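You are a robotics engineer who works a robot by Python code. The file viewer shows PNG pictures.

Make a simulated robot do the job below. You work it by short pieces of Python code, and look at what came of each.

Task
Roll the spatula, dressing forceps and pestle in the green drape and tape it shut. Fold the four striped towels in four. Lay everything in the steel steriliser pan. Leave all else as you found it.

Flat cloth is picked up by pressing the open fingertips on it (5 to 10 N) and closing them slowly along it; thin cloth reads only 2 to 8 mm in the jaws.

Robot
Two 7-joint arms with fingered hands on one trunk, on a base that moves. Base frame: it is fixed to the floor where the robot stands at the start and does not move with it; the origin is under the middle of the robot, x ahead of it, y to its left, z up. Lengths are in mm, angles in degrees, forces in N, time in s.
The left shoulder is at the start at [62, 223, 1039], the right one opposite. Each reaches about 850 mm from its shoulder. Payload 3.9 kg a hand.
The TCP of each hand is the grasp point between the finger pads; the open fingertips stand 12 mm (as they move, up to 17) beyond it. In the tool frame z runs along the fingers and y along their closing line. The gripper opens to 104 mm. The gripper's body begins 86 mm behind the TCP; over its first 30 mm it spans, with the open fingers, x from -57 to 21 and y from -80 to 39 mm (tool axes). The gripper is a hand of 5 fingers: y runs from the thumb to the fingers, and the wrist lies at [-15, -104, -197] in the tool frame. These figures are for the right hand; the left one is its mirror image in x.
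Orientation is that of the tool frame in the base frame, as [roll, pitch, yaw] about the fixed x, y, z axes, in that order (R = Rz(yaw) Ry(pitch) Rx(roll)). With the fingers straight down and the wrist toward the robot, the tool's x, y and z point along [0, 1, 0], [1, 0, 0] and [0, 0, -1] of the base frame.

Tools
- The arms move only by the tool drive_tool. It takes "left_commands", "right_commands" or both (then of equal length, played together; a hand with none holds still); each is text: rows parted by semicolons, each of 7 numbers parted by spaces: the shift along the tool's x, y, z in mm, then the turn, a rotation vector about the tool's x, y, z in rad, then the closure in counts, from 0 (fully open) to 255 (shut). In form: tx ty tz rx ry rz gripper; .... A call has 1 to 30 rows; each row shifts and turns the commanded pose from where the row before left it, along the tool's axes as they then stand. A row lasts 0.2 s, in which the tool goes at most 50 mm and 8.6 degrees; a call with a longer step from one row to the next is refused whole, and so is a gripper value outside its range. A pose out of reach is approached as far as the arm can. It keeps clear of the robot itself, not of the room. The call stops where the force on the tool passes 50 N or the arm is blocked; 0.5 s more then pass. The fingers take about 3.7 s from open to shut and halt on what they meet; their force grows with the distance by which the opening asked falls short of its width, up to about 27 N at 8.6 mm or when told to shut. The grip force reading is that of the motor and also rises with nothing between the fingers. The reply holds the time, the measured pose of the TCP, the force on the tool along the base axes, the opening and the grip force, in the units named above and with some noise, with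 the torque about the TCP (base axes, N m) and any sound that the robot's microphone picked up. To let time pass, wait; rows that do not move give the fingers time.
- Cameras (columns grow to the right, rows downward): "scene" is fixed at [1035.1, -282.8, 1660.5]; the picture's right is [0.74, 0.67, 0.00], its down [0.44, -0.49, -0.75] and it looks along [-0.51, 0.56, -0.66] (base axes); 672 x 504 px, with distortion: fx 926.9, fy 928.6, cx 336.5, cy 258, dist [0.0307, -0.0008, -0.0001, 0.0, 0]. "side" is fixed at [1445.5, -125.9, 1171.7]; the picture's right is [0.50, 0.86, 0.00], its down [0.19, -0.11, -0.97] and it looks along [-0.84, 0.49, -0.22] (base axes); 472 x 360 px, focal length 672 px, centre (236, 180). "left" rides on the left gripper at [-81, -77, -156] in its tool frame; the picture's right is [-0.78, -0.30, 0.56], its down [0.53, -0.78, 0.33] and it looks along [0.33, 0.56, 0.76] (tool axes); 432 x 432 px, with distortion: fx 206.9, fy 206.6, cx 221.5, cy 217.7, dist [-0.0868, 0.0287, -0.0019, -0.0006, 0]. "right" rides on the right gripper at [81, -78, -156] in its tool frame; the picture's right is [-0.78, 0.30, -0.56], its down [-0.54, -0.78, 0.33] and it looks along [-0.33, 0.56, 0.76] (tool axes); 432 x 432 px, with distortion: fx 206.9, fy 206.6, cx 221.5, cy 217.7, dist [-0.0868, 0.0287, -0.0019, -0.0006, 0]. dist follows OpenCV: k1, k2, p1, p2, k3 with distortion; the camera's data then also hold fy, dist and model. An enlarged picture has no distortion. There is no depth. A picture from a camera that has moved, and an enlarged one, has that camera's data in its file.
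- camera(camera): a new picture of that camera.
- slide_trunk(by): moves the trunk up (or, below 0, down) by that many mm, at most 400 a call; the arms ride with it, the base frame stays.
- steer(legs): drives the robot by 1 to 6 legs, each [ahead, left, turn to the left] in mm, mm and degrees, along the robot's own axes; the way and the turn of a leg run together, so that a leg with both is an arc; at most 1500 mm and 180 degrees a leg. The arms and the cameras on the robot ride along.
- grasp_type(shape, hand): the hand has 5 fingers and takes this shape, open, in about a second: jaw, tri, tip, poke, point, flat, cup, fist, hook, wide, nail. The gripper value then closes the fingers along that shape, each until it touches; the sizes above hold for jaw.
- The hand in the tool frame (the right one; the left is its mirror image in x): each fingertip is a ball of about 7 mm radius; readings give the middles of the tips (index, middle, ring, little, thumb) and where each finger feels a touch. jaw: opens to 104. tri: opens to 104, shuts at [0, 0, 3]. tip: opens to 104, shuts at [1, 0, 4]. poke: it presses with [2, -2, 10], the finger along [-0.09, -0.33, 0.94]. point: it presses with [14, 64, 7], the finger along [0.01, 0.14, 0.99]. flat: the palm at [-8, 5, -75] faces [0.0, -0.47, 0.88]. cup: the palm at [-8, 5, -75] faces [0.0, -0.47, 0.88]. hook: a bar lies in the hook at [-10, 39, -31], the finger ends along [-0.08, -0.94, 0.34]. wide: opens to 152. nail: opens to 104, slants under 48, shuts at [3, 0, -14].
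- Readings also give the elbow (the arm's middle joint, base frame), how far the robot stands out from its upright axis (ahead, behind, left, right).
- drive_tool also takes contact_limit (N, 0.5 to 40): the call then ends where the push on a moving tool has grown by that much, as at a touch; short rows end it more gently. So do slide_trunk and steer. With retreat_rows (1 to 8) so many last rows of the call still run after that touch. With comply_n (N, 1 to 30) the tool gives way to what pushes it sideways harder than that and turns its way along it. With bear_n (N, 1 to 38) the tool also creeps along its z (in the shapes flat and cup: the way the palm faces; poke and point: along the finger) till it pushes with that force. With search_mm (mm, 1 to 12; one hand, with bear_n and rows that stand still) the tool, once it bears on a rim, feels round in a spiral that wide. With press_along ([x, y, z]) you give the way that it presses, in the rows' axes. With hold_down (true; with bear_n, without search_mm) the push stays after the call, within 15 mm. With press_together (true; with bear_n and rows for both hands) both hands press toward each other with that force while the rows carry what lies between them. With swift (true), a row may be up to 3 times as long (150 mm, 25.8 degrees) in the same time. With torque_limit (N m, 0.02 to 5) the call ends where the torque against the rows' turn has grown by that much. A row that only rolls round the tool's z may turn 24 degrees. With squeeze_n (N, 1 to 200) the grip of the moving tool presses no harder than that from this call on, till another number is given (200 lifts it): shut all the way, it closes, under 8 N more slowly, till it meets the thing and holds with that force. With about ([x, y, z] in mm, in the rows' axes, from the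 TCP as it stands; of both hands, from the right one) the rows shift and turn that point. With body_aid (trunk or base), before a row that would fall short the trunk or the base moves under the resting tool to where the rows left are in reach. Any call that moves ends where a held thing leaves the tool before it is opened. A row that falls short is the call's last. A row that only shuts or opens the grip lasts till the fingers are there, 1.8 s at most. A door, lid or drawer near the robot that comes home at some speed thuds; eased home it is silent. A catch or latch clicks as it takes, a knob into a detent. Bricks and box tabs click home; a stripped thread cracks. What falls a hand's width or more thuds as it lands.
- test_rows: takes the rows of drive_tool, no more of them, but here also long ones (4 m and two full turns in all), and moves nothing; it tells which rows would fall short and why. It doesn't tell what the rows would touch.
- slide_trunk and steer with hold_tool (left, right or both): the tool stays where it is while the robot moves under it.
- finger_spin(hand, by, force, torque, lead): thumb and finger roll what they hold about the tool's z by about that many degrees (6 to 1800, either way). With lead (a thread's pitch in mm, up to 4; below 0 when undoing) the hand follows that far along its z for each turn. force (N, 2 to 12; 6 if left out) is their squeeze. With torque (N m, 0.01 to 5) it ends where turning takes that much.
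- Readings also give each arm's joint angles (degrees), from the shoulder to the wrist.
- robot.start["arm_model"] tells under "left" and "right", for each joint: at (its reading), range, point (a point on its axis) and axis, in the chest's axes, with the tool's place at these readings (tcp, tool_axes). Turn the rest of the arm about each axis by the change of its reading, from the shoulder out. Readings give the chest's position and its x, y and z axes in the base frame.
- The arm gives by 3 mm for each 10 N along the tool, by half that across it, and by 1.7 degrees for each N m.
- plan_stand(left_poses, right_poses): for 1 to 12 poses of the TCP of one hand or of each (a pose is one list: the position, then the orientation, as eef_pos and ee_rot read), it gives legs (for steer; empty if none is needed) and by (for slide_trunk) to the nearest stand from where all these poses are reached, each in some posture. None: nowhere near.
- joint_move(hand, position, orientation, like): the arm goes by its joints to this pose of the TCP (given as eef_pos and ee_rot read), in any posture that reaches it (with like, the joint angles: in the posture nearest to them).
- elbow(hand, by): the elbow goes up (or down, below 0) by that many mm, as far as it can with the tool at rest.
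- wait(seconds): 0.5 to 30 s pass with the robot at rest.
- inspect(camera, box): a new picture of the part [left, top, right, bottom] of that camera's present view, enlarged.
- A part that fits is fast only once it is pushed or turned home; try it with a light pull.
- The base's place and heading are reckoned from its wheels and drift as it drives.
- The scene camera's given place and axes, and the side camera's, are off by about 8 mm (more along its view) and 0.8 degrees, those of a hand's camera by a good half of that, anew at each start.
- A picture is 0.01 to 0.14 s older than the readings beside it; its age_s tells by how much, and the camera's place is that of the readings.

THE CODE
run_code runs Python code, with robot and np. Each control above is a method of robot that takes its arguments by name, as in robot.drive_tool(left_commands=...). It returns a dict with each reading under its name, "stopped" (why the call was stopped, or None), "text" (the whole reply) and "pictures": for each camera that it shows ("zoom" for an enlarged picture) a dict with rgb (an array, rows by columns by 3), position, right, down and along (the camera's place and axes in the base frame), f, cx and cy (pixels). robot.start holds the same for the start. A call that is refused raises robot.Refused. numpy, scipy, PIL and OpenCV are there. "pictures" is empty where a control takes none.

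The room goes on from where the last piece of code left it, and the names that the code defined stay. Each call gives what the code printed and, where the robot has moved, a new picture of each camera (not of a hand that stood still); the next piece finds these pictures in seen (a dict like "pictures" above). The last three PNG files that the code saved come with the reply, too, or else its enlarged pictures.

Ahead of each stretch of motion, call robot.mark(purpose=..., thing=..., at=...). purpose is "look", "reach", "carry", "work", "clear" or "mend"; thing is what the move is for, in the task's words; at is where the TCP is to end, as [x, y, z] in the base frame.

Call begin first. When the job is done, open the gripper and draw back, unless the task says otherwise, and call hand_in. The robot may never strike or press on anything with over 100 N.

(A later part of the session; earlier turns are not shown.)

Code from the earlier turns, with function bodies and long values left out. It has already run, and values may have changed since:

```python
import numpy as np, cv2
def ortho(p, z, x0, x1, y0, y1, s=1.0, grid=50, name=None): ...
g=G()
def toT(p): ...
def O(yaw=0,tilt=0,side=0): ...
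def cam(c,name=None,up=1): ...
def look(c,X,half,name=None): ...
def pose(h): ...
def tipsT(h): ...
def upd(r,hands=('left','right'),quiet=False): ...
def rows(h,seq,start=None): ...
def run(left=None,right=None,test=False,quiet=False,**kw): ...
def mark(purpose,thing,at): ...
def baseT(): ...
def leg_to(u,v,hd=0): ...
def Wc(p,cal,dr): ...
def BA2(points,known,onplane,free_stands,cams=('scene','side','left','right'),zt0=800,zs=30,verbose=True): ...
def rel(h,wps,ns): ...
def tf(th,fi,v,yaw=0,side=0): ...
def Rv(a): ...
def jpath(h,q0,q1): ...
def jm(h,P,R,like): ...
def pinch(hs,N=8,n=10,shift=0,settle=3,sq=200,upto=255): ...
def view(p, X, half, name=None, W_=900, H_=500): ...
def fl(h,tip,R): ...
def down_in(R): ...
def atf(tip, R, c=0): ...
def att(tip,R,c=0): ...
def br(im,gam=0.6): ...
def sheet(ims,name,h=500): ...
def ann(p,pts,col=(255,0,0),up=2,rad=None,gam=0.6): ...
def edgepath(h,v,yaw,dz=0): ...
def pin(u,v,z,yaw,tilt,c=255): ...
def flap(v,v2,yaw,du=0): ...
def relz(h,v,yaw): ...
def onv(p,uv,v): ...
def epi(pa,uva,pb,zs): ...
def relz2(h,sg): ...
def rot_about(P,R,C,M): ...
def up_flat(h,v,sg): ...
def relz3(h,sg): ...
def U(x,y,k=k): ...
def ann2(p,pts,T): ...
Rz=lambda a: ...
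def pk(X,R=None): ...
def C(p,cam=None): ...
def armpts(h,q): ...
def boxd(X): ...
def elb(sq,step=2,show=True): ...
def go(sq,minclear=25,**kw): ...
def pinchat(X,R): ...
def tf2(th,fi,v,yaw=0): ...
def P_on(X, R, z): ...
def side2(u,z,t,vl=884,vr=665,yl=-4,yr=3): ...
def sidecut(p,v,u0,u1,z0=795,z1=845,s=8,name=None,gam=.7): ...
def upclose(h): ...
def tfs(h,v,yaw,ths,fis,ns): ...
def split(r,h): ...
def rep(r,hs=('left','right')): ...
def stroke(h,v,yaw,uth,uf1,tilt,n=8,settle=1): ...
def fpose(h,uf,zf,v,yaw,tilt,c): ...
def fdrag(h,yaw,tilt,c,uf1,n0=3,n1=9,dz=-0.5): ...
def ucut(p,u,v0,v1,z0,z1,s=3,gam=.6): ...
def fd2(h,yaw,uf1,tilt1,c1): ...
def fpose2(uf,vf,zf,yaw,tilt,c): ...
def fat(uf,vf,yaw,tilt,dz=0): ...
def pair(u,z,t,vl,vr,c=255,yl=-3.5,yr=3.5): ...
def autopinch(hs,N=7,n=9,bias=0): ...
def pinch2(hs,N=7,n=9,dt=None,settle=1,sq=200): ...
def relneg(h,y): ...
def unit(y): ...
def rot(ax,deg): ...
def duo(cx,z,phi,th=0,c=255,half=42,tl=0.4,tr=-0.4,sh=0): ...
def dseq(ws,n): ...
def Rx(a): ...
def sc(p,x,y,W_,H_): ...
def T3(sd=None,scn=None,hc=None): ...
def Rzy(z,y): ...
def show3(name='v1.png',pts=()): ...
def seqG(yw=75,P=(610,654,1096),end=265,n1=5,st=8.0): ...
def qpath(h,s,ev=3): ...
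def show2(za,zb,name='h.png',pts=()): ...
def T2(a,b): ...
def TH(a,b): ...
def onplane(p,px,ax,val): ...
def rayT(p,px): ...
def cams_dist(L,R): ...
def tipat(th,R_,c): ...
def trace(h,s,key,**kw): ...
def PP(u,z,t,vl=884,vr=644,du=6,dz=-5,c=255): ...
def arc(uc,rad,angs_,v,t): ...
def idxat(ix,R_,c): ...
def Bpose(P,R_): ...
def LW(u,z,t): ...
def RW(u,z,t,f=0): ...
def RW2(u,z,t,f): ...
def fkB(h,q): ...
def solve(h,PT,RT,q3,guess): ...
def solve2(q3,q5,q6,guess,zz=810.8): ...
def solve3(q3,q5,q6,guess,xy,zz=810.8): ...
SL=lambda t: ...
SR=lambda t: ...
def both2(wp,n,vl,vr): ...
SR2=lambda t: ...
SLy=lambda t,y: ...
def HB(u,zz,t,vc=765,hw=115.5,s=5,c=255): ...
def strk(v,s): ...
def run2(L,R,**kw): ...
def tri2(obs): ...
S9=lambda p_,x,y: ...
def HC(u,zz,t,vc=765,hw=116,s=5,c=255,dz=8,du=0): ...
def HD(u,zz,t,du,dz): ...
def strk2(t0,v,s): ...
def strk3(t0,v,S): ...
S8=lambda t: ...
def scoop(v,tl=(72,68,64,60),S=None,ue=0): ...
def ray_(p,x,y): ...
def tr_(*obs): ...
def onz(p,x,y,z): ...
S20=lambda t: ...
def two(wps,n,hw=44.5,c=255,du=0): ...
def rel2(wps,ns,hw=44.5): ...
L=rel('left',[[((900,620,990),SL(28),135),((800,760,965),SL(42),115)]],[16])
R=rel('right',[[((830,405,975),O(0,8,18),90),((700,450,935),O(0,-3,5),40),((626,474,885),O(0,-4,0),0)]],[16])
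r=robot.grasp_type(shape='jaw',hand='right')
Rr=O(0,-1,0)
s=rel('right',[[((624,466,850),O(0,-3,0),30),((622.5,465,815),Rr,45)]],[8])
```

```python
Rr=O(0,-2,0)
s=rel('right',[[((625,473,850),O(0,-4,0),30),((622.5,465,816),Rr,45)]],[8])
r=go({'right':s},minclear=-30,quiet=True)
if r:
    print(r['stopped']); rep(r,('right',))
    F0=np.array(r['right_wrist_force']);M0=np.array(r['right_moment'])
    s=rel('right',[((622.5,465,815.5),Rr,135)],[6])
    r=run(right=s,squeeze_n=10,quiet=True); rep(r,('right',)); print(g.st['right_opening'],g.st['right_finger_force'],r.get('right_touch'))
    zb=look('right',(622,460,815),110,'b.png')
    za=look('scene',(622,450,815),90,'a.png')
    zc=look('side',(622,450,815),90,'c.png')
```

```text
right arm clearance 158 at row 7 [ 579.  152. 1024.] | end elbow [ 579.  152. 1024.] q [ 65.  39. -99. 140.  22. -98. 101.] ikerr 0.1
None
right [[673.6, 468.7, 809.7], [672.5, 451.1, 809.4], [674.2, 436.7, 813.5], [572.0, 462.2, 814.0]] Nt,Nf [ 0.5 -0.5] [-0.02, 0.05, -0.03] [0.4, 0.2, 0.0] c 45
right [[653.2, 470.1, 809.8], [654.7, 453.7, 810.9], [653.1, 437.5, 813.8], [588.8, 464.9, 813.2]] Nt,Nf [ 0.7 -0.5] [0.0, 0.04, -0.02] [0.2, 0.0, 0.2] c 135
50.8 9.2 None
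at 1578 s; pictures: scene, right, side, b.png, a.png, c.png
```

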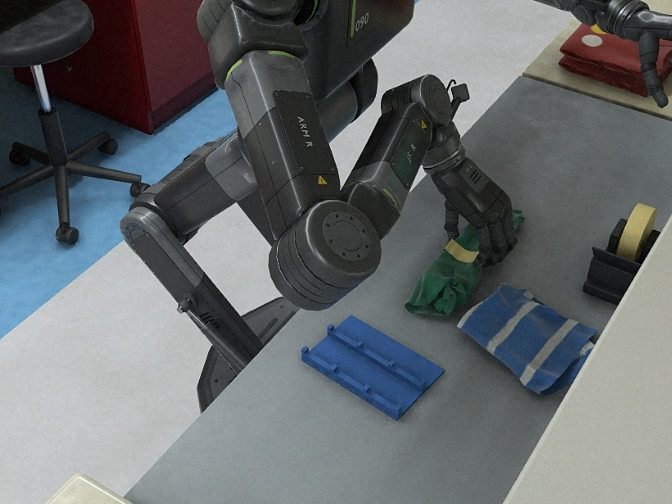

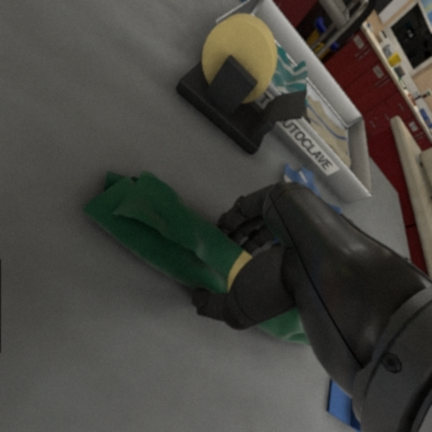

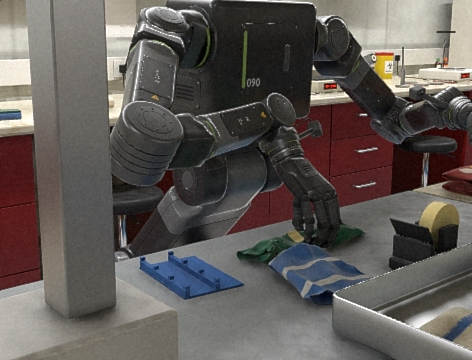

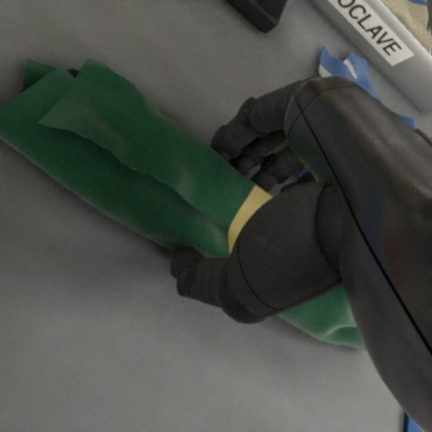

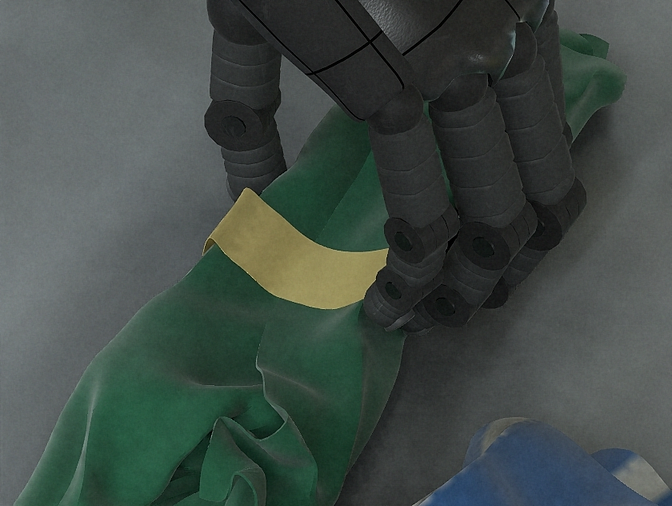

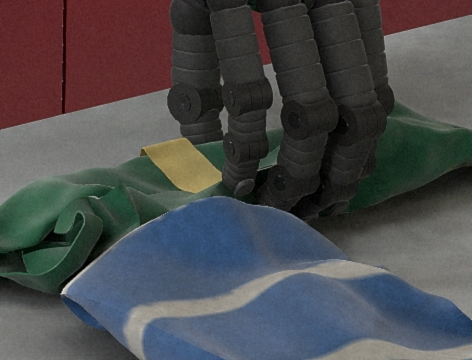

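```python
s=rel('right',[((622.5,465,814.5),Rr,255)],[1]); s+=[s[-1]]*3
r=run(right=s,squeeze_n=10,quiet=True); rep(r,('right',)); print(g.st['right_opening'],g.st['right_finger_force'],r.get('right_touch'))
za=look('scene',(622,450,815),90,'a.png')
zb=look('right',(622,460,815),110,'b.png')
zc=look('side',(622,450,815),90,'c.png')
```

```text
right [[649.5, 472.5, 810.9], [649.5, 454.3, 810.4], [647.7, 438.5, 814.8], [589.9, 465.1, 813.5]] Nt,Nf [2.7 0.3] [0.01, 0.08, 0.0] [0.7, -0.3, 3.6] c 255
42.6 10.4 None
at 1579 s; pictures: scene, side, a.png, b.png, c.png
```

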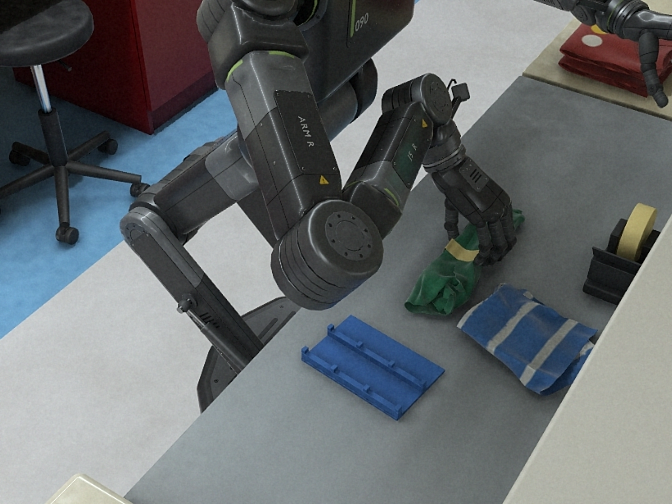

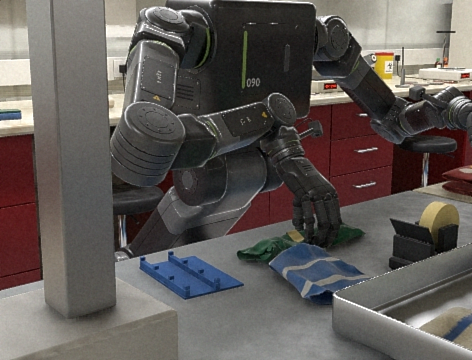

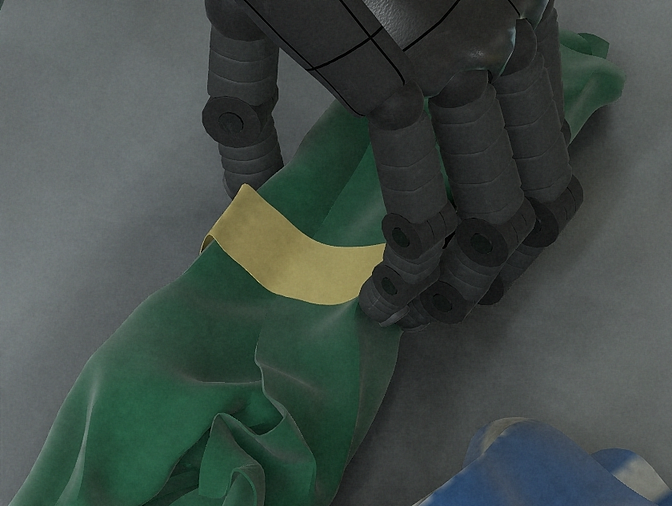

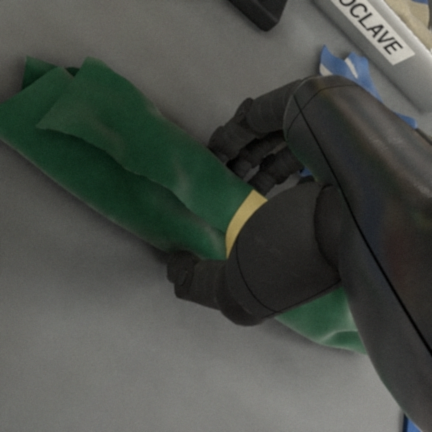

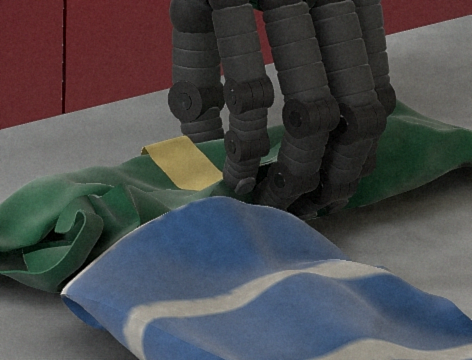

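```python
mark('carry','green drape roll',(925,405,822))
s=rel('right',[((626,466,836),Rr,255)],[5]); s+=[s[-1]]*2
r=run(right=s,quiet=True); print(r['stopped']); rep(r,('right',)); print(g.st['right_opening'],g.st['right_finger_force'],r.get('right_mean force'),F0,M0)
za=look('scene',(622,450,825),100,'a.png')
zb=look('right',(622,470,825),120,'b.png')
zc=look('side',(622,450,825),110,'c.png')
```

```text
None
right [[639.2, 471.1, 830.4], [640.9, 454.4, 830.9], [651.0, 439.2, 834.4], [614.2, 466.4, 833.6]] Nt,Nf [ 0.5 -1.4] [0.02, 0.03, -0.02] [0.5, 0.2, -0.8] c 255
18.2 10.4 [0.38, -0.1, -0.89] [0.4 0.2 0. ] [-0.   0.1 -0. ]
at 1581 s; pictures: scene, right, side, a.png, b.png, c.png
```

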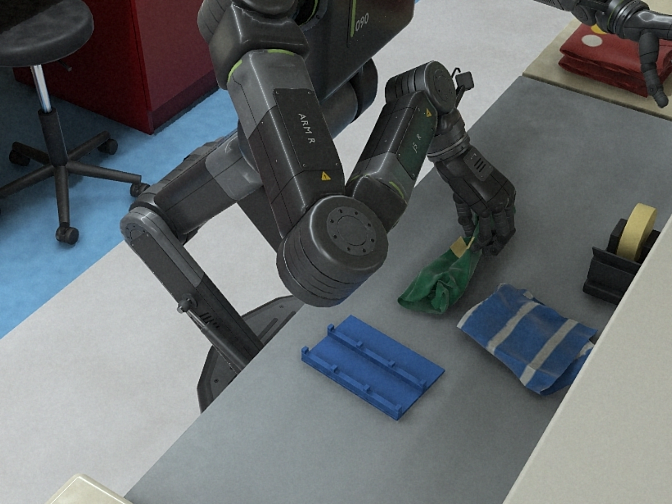

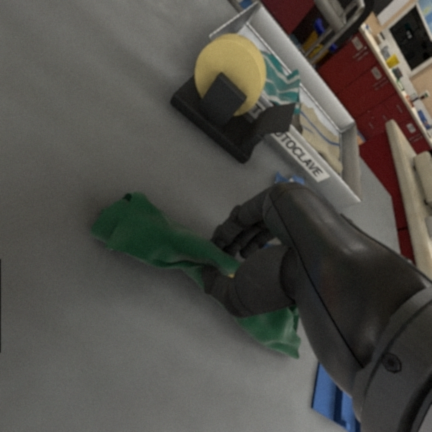

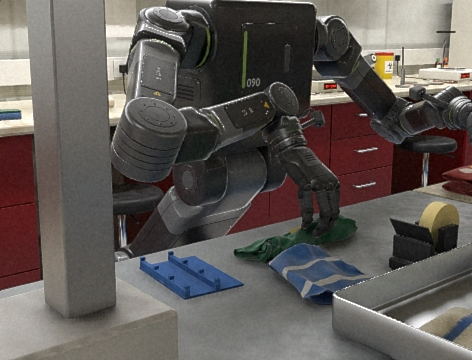

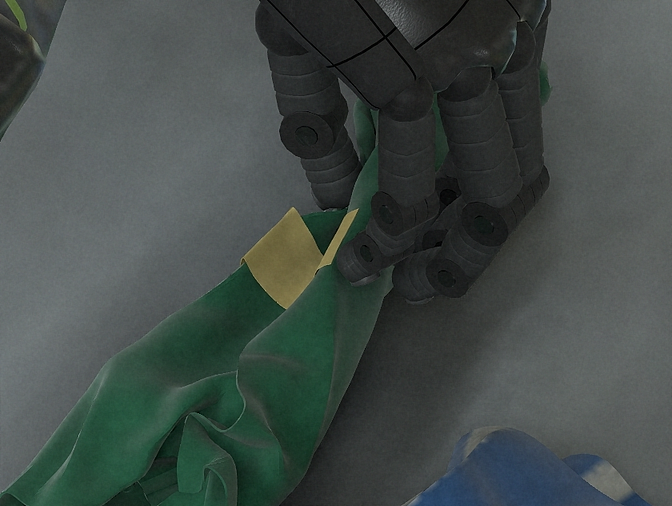

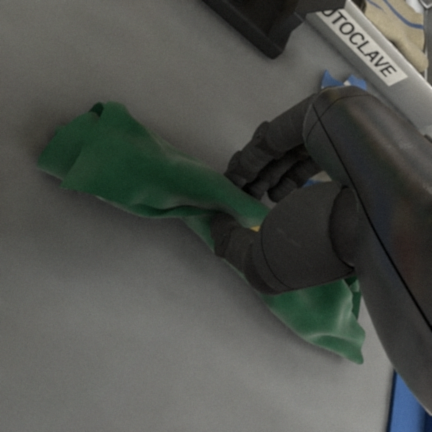

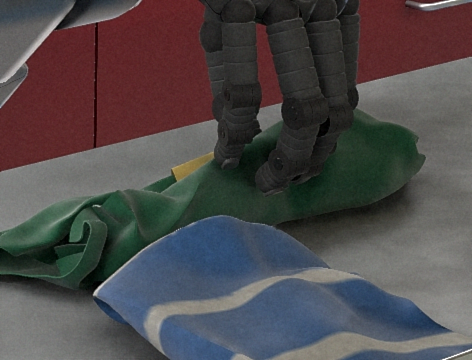

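```python
za=look('scene',(615,440,828),35,'a.png')
zc=look('side',(615,440,828),45,'c.png')
zb=look('right',(622,480,825),60,'b.png')
```

```text
at 1581 s; pictures: a.png, c.png, b.png
```

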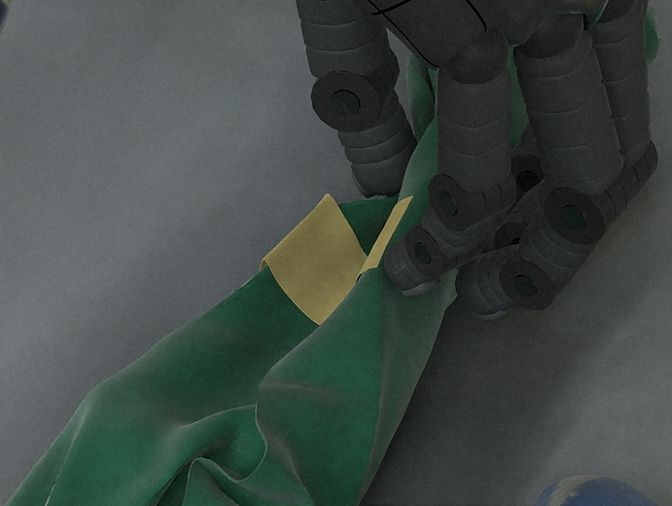

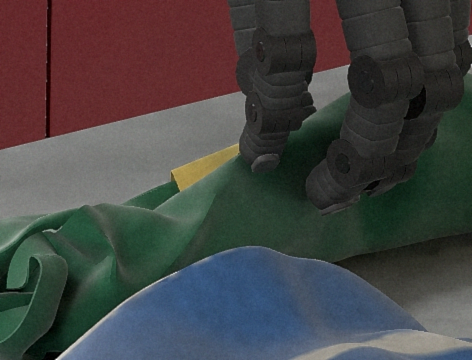

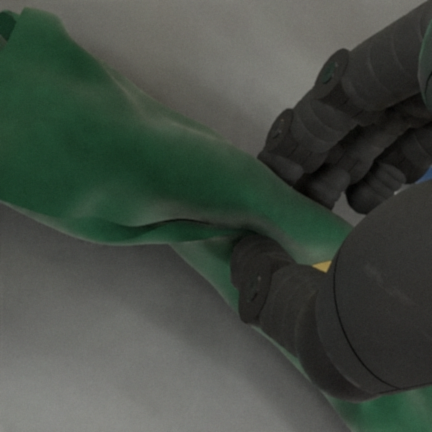

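```python
s=rel('right',[((640,468,866),O(0,-3,0),255)],[6]); s+=[s[-1]]*2
r=go({'right':s},minclear=-30,quiet=True); print(r['stopped']); rep(r,('right',)); print(g.st['right_opening'],g.st['right_finger_force'],r.get('right_mean force'))
za=look('scene',(630,440,840),110,'a.png')
zb=look('right',(635,470,845),130,'b.png')
zc=look('side',(630,440,840),120,'c.png')
```

```text
right arm clearance 191 at row 0 [ 531.  452. 1041.] | end elbow [ 617.  162. 1116.] q [  87.   36. -106.  142.   39.  -93.  109.] ikerr 0.0
None
right [[652.3, 474.8, 861.2], [653.3, 457.1, 861.2], [665.0, 441.5, 865.5], [627.0, 469.1, 864.5]] Nt,Nf [ 0.1 -1.4] [0.06, 0.03, -0.01] [0.2, -0.3, -1.2] c 255
12.5 9.9 [0.17, -0.09, -1.37]
at 1584 s; pictures: scene, right, side, a.png, b.png, c.png
```

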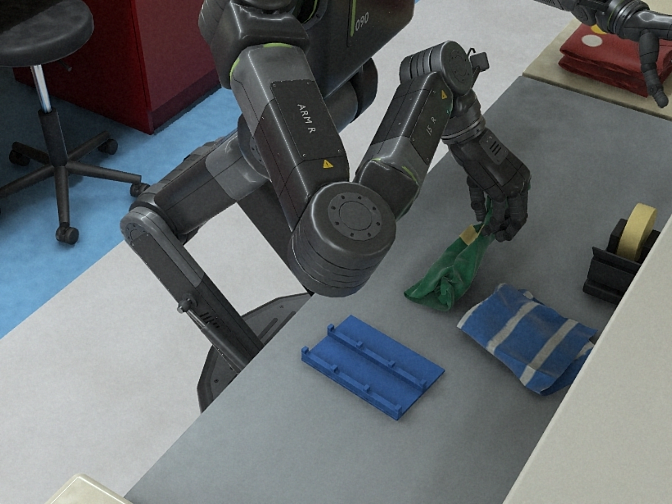

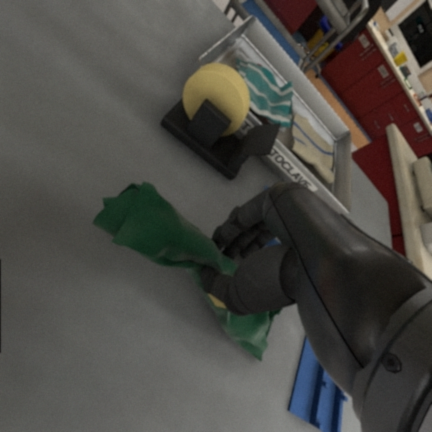

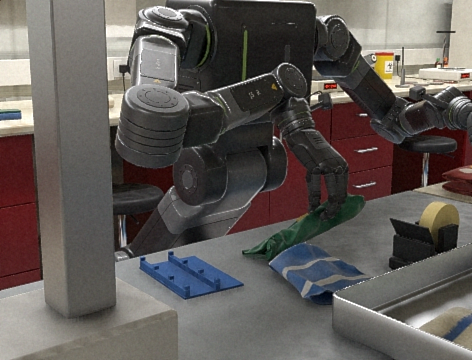

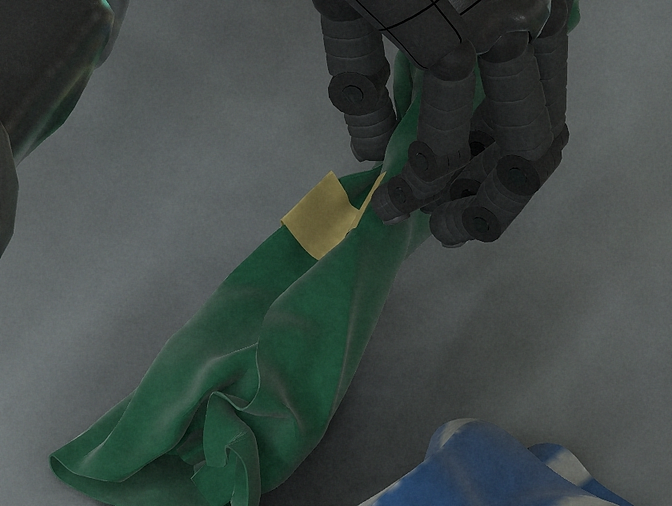

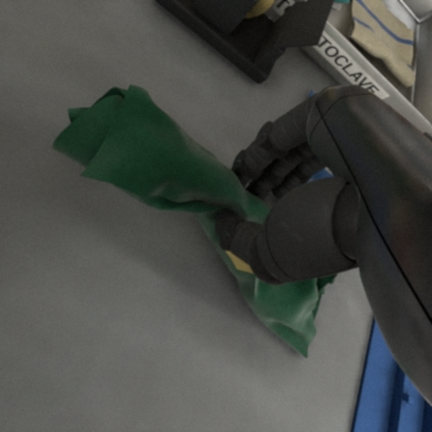

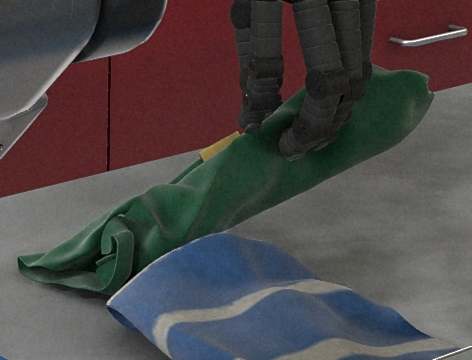

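```python
mark('mend','green drape roll',(624,528,818))
s=rel('right',[[((634,495,848),O(0,-3,0),255),((624,528,819),O(0,-2,0),255)]],[9])
r=go({'right':s},minclear=-30,quiet=True); print(r['stopped']); rep(r,('right',))
s=rel('right',[((624,528,818),O(0,-2,0),50),[((625,522,845),O(0,-3,0),40),((627,495,868),O(0,-4,0),35),((628,474,862),O(0,-5,0),35)]],[5,8])
r=go({'right':s},minclear=-30,quiet=True); print(r['stopped']); rep(r,('right',))
za=look('scene',(622,500,815),110,'a.png')
zb=look('right',(622,500,815),140,'b.png')
ortho(cam('right'),815,540,720,340,660,s=3,grid=20,name='o1.png')
```

```text
right arm clearance 170 at row 8 [ 527.  513. 1020.] | end elbow [ 644.  238. 1070.] q [  79.   21. -109.  134.   32.  -98.  117.] ikerr 0.0
None
right [[632.7, 535.7, 819.0], [636.4, 517.7, 819.0], [650.0, 502.3, 822.9], [613.9, 530.5, 820.1]] Nt,Nf [7.9 1.4] [-0.09, 0.06, 0.1] [1.5, -0.1, 9.3] c 255
right arm clearance 169 at row 4 [ 527.  513. 1019.] | end elbow [ 623.  172. 1119.] q [  88.   34. -107.  142.   41.  -93.  111.] ikerr 0.0
None
right [[677.8, 478.8, 850.2], [677.7, 462.0, 849.4], [678.4, 444.9, 851.9], [574.2, 473.3, 860.2]] Nt,Nf [ 0.4 -0.4] [-0.03, 0.04, -0.02] [0.3, 0.2, 0.0] c 35
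at 1589 s; pictures: scene, right, side, a.png, b.png, o1.png
```

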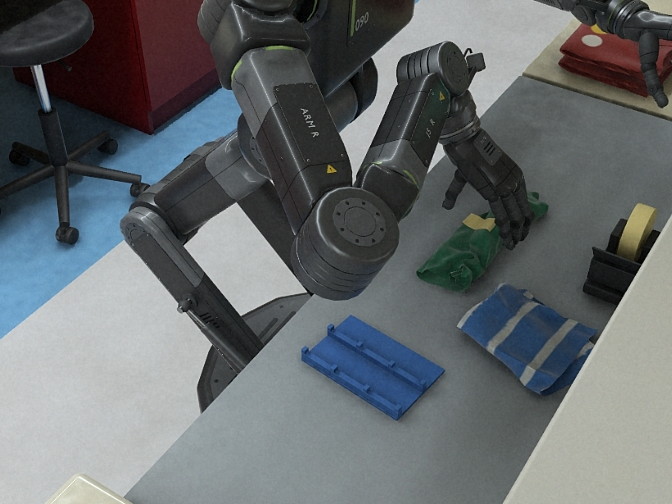

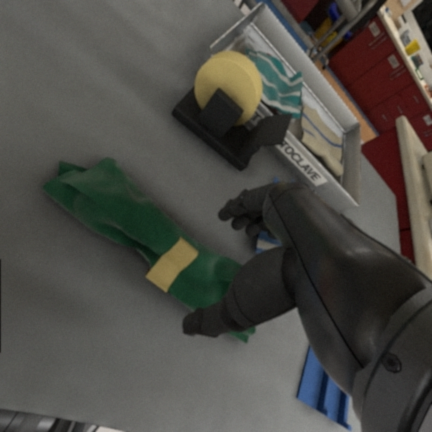

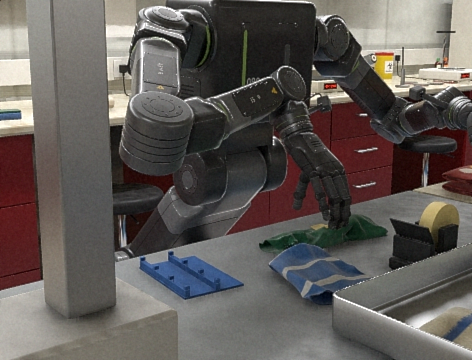

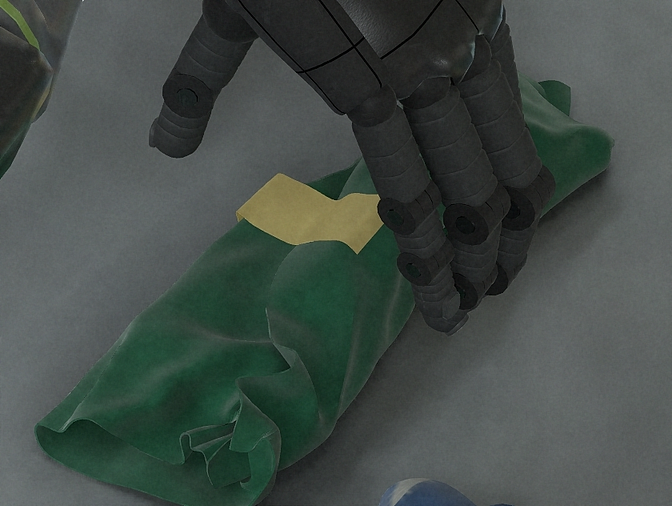

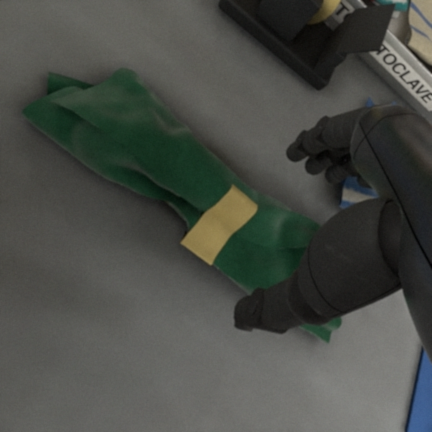

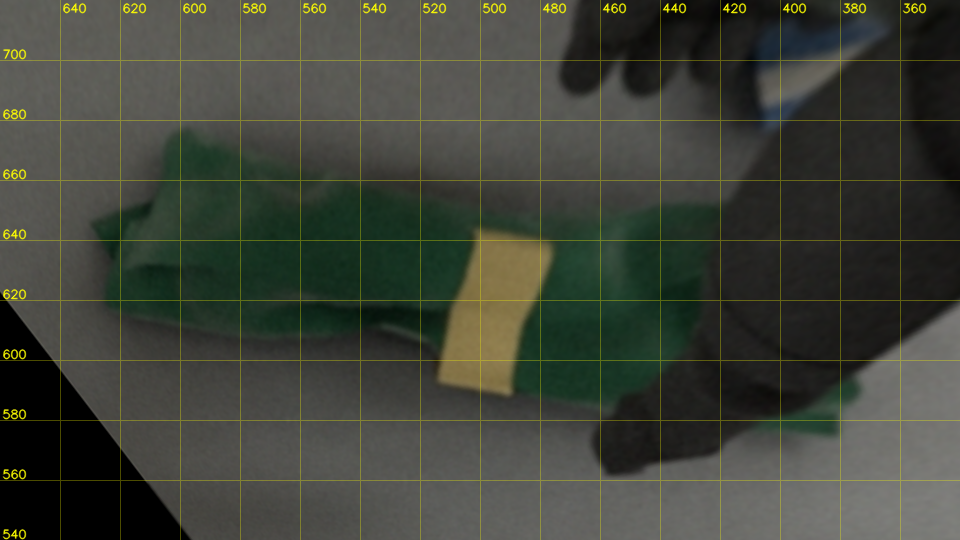

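```python
r=robot.steer(legs=[leg_to(257,560,0)],hold_tool='right'); upd(r); print(r['stopped'],baseT())
Rr=O(-4,1.5,0)
mark('reach','green drape roll',(616,467,812))
s=rel('right',[[((619,469,835),O(-3,-1,0),38),((616,467,812.5),Rr,45)]],[7])
r=go({'right':s},minclear=-30,quiet=True)
if r:
    print(r['stopped']); rep(r,('right',))
    F0=np.array(r['right_wrist_force']);M0=np.array(r['right_moment'])
    s=rel('right',[((616,467,812.5),Rr,150),((616,467,812.5),Rr,255)],[7,1]); s+=[s[-1]]*3
    r=run(right=s,squeeze_n=12,quiet=True); rep(r,('right',)); print(g.st['right_opening'],g.st['right_finger_force'],r.get('right_touch'))
    zb=look('right',(616,480,815),110,'b.png')
    za=look('scene',(616,460,815),90,'a.png')
    zc=look('side',(616,460,815),90,'c.png')
```

```text
t 1591.4 stopped: None
  left [740.5 752.2 964.4] ang [ -0.2  42.3 -32. ] F [0.1 0.3 0.7] open 56.8 ff 0.0 q [6, 52, -14, 127, 21, -24, 54]
  right [626.5 473.2 858. ] ang [ 0.1 -5.3 -0. ] F [ 0.2 -0.3  0. ] open 89.7 ff 0.0 q [68, 37, -84, 131, 37, -96, 88]
   stops so far 1
None (array([255.9, 555. ]), np.float64(-0.0016955464348554217))
right arm clearance 155 at row 6 [ 524.  158. 1021.] | end elbow [ 524.  158. 1021.] q [ 65.  36. -95. 132.  21. -96.  99.] ikerr 0.0
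None
right [[666.2, 469.5, 809.6], [665.4, 452.2, 809.2], [665.3, 435.5, 813.1], [564.8, 470.4, 808.2]] Nt,Nf [ 0.3 -0.3] [-0.01, 0.03, -0.03] [0.4, 0.2, 0.0] c 45
right [[633.3, 471.7, 809.5], [632.1, 454.8, 809.6], [629.6, 436.9, 813.3], [606.4, 468.8, 810.9]] Nt,Nf [ 2.3 -2.3] [-0.01, 0.06, -0.02] [0.7, 0.0, -0.1] c 255
21.1 12.2 None
at 1601 s; pictures: scene, right, left, side, b.png, a.png, c.png
```

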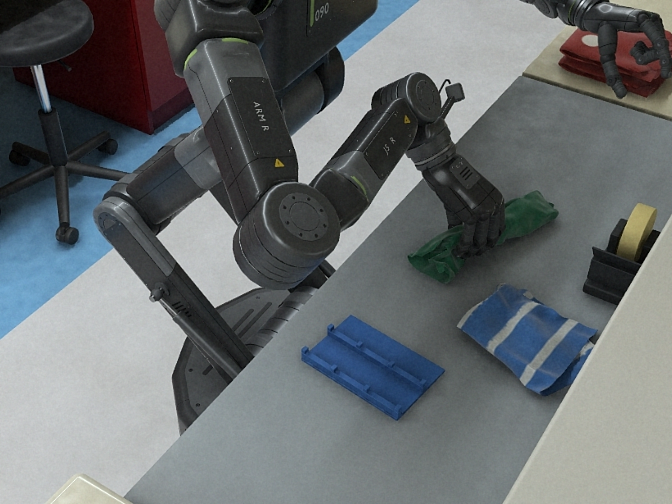

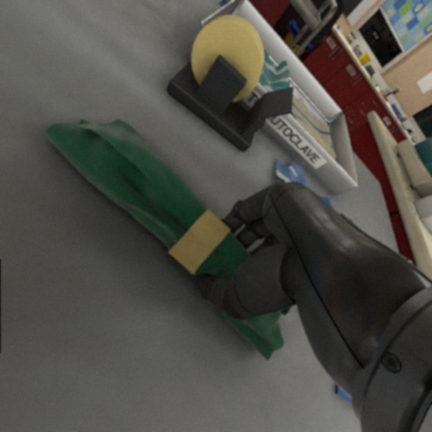

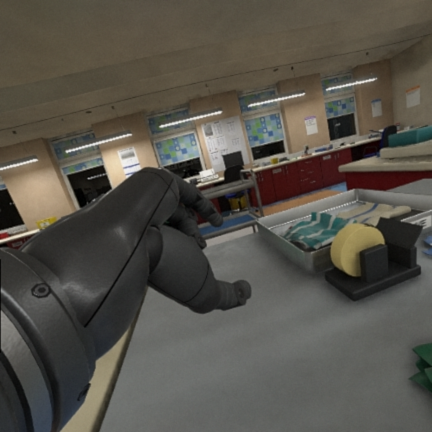

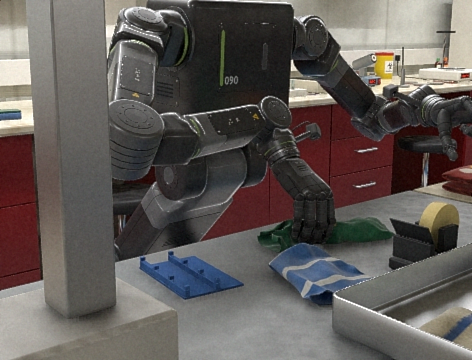

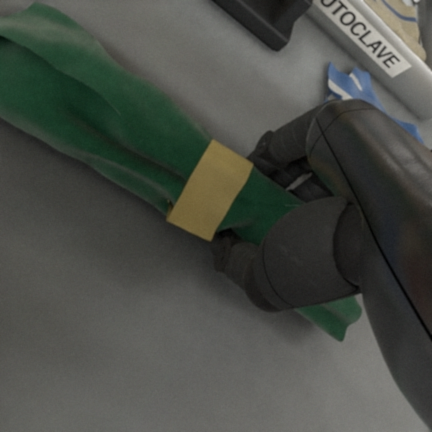

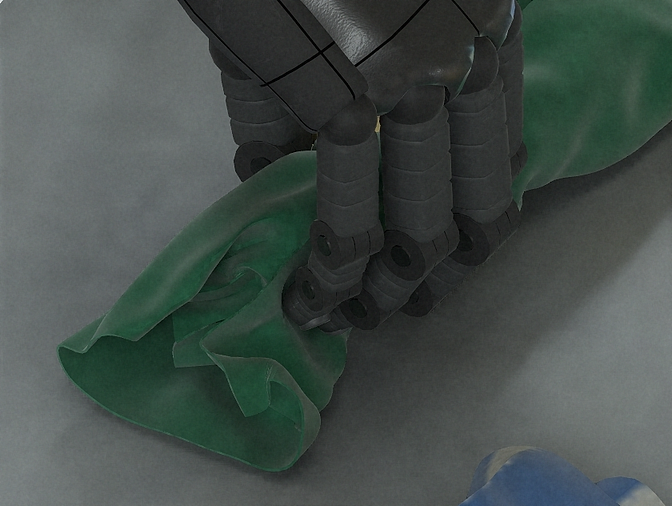

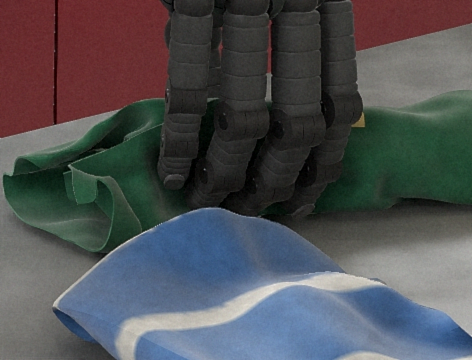

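```python
mark('carry','green drape roll',(925,385,822))
s=rel('right',[((622,467,852),Rr,255)],[7]); s+=[s[-1]]*2
r=go({'right':s},minclear=-30,quiet=True); print(r['stopped']); rep(r,('right',)); print(g.st['right_opening'],g.st['right_finger_force'],r.get('right_mean force'),F0,M0)
za=look('scene',(622,480,850),120,'a.png')
zb=look('right',(622,500,850),140,'b.png')
zc=look('side',(622,490,845),125,'c.png')
```

```text
right arm clearance 162 at row 0 [ 506.  459. 1012.] | end elbow [ 553.  162. 1088.] q [  81.   35. -102.  134.   32.  -94.  106.] ikerr 0.0
None
right [[635.3, 472.4, 849.5], [627.1, 456.7, 846.3], [622.8, 441.0, 852.1], [617.5, 471.8, 850.3]] Nt,Nf [ 0.7 -2.2] [-0.05, 0.02, -0.03] [0.5, 0.3, -2.1] c 255
5.5 12.4 [0.38, 0.03, -1.58] [0.4 0.2 0. ] [-0.  0. -0.]
at 1604 s; pictures: scene, right, side, a.png, b.png, c.png
```

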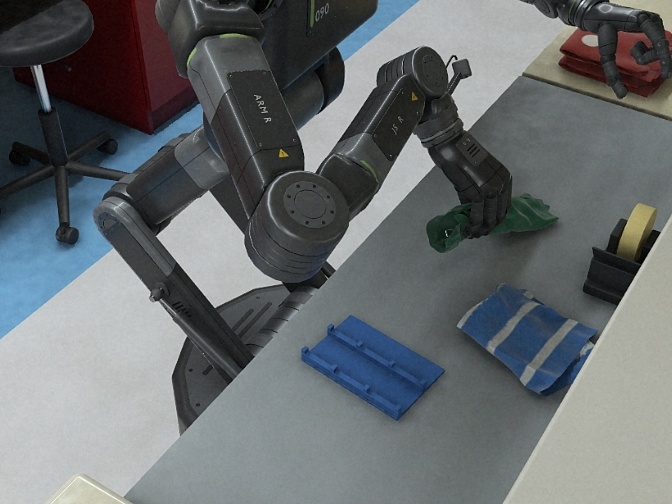

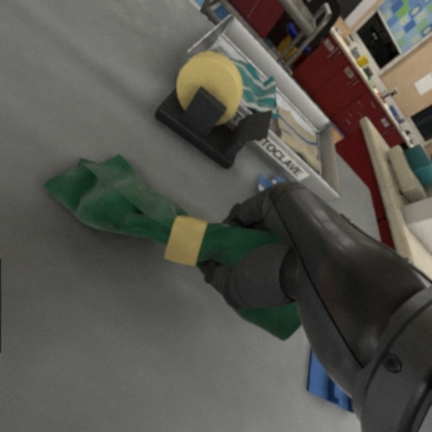

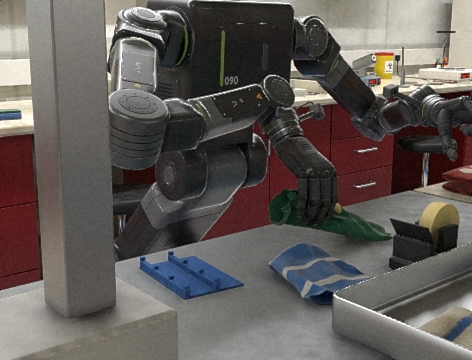

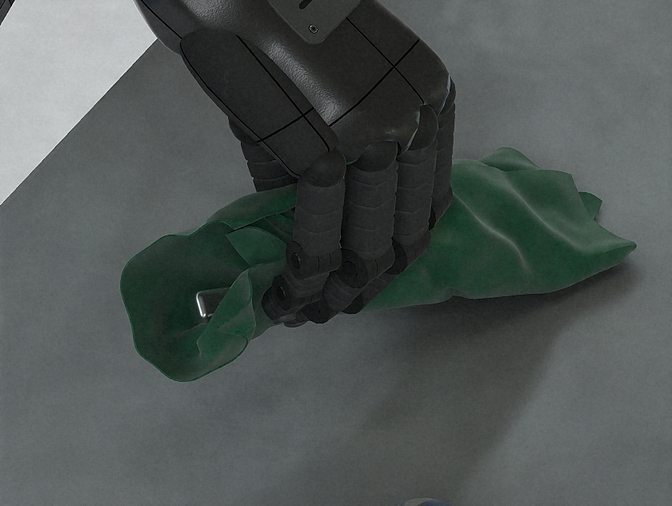

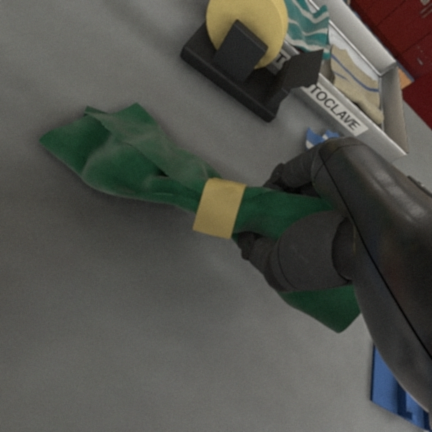

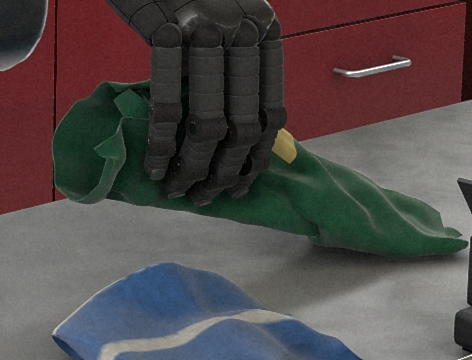

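```python
s=rel('right',[[((650,467,866),O(4,1,13),255),((680,462,890),O(12,0,22),255)]],[12]); s+=[s[-1]]*2
r=go({'right':s},minclear=-30,quiet=True); print(r['stopped']); rep(r,('right',)); print(g.st['right_opening'],g.st['right_finger_force'],r.get('right_mean force'))
za=look('scene',(680,490,885),130,'a.png')
zb=look('right',(680,520,885),140,'b.png')
zc=look('side',(680,490,880),135,'c.png')
```

```text
right arm clearance 165 at row 12 [ 460.   85. 1036.] | end elbow [ 460.   85. 1036.] q [ 58.  53. -67. 125.  49. -60.  67.] ikerr 0.0
None
right [[691.3, 470.9, 888.6], [687.2, 455.7, 879.7], [687.7, 438.5, 879.3], [674.4, 465.0, 889.1]] Nt,Nf [ 8.7 -9.6] [-0.13, 0.09, 0.02] [0.6, 0.2, -0.8] c 255
5.0 12.0 [0.27, 0.34, -0.9]
at 1608 s; pictures: scene, right, side, a.png, b.png, c.png
```

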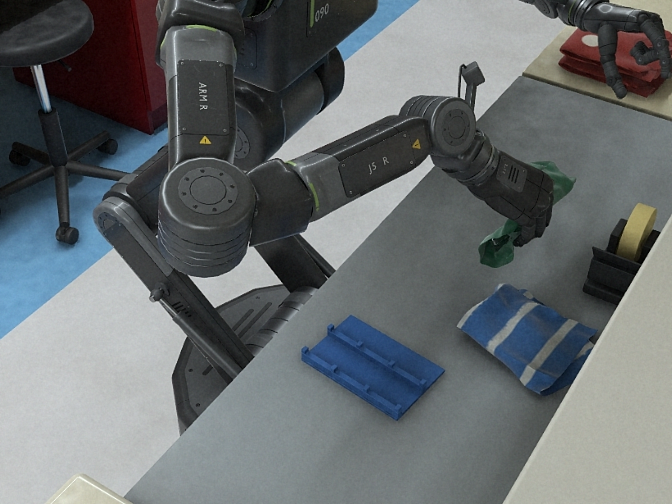

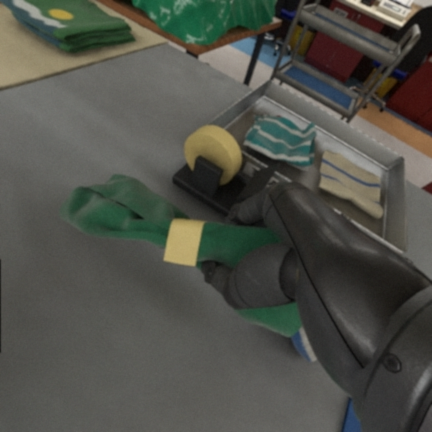

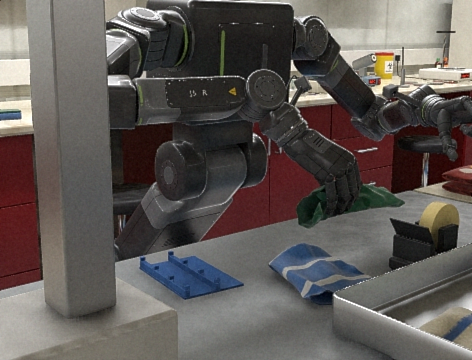

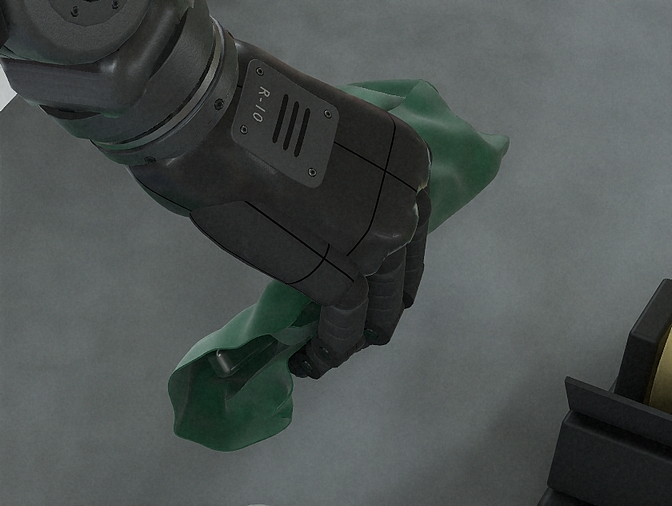

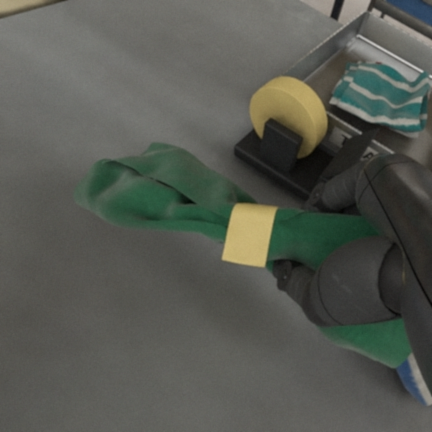

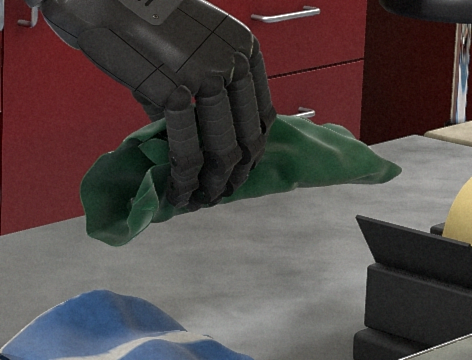

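```python
print('left tip',tr_((za,508,140),(zc,402,170)))
print('right end bottom',tr_((za,228,450),(zc,118,246)),'right end near',tr_((za,168,390),(zc,80,185)),'right end far',tr_((za,292,410),(zc,158,205)))
print('metal',tr_((za,222,362),(zc,135,185)))
print('left top',tr_((za,425,82),(zb,155,143)), tr_((za,425,82),(zc,345,125)))
print('tape',onz(zb,238,204,915),onz(zb,224,260,905))
print(pose('right')[0],tipsT('right'))
ortho(cam('right'),895,600,800,360,680,s=3,grid=20,name='o1.png')
ortho(cam('scene'),895,600,800,360,680,s=3,grid=20,name='o2.png')
```

```text
left tip (array([704., 614., 870.]), np.float64(0.3))
right end bottom (array([684., 390., 861.]), np.float64(0.5)) right end near (array([664., 378., 892.]), np.float64(1.6)) right end far (array([704., 397., 886.]), np.float64(0.9))
metal (array([672., 410., 887.]), np.float64(3.4))
left top (array([679., 567., 920.]), np.float64(1.6)) (array([669., 602., 893.]), np.float64(0.6))
tape [678. 506. 915.] [649. 494. 905.]
[679.7 461.8 889.2] [[691.3 470.9 888.6]
 [687.2 455.7 879.7]
 [687.7 438.5 879.3]
 [692.2 419.4 884.3]
 [674.4 465.  889.1]]
at 1608 s; pictures: o1.png, o2.png
```

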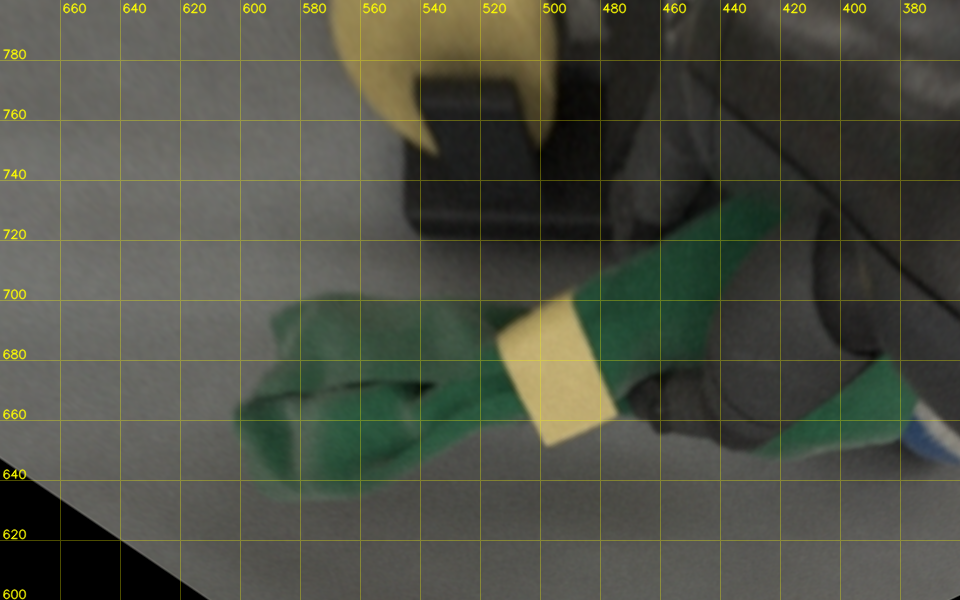

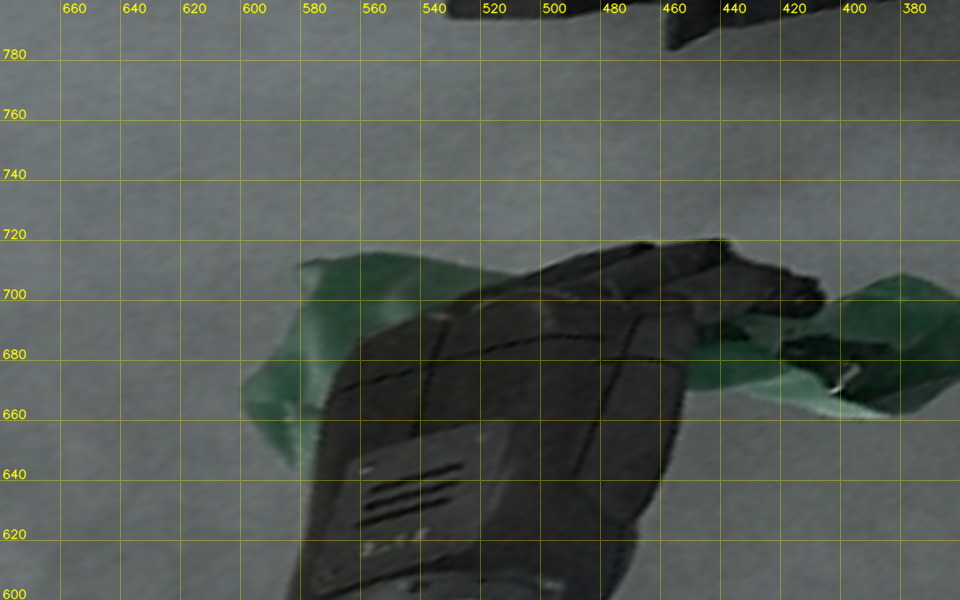

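```python
Rp=O(9,-2,22)
s=rel('right',[[((715,405,942),O(11,0,22),255),((830,352,956),O(10,-1,22),255),((915,345,925),Rp,255),((925,345,885),Rp,255)]],[24])
r=go({'right':s},minclear=-30,quiet=True); print(r['stopped']); rep(r,('right',)); print(g.st['right_opening'],g.st['right_finger_force'])
zb=look('right',(930,420,850),140,'b.png')
zc=look('side',(925,370,860),130,'c.png')
za=look('left',(930,420,850),140,'a.png')
```

```text
right arm clearance 165 at row 0 [ 460.   82. 1040.] | end elbow [ 547.  175. 1044.] q [ 69.  32. -54.  57.  76. -58.  12.] ikerr 0.0
None
right [[937.5, 353.8, 884.5], [932.2, 338.9, 875.9], [931.9, 321.6, 875.5], [920.4, 348.9, 885.7]] Nt,Nf [ 7.2 -8. ] [-0.13, 0.07, 0.0] [0.4, 0.3, -0.8] c 255
5.0 12.2
at 1616 s; pictures: scene, right, side, b.png, c.png, a.png
```

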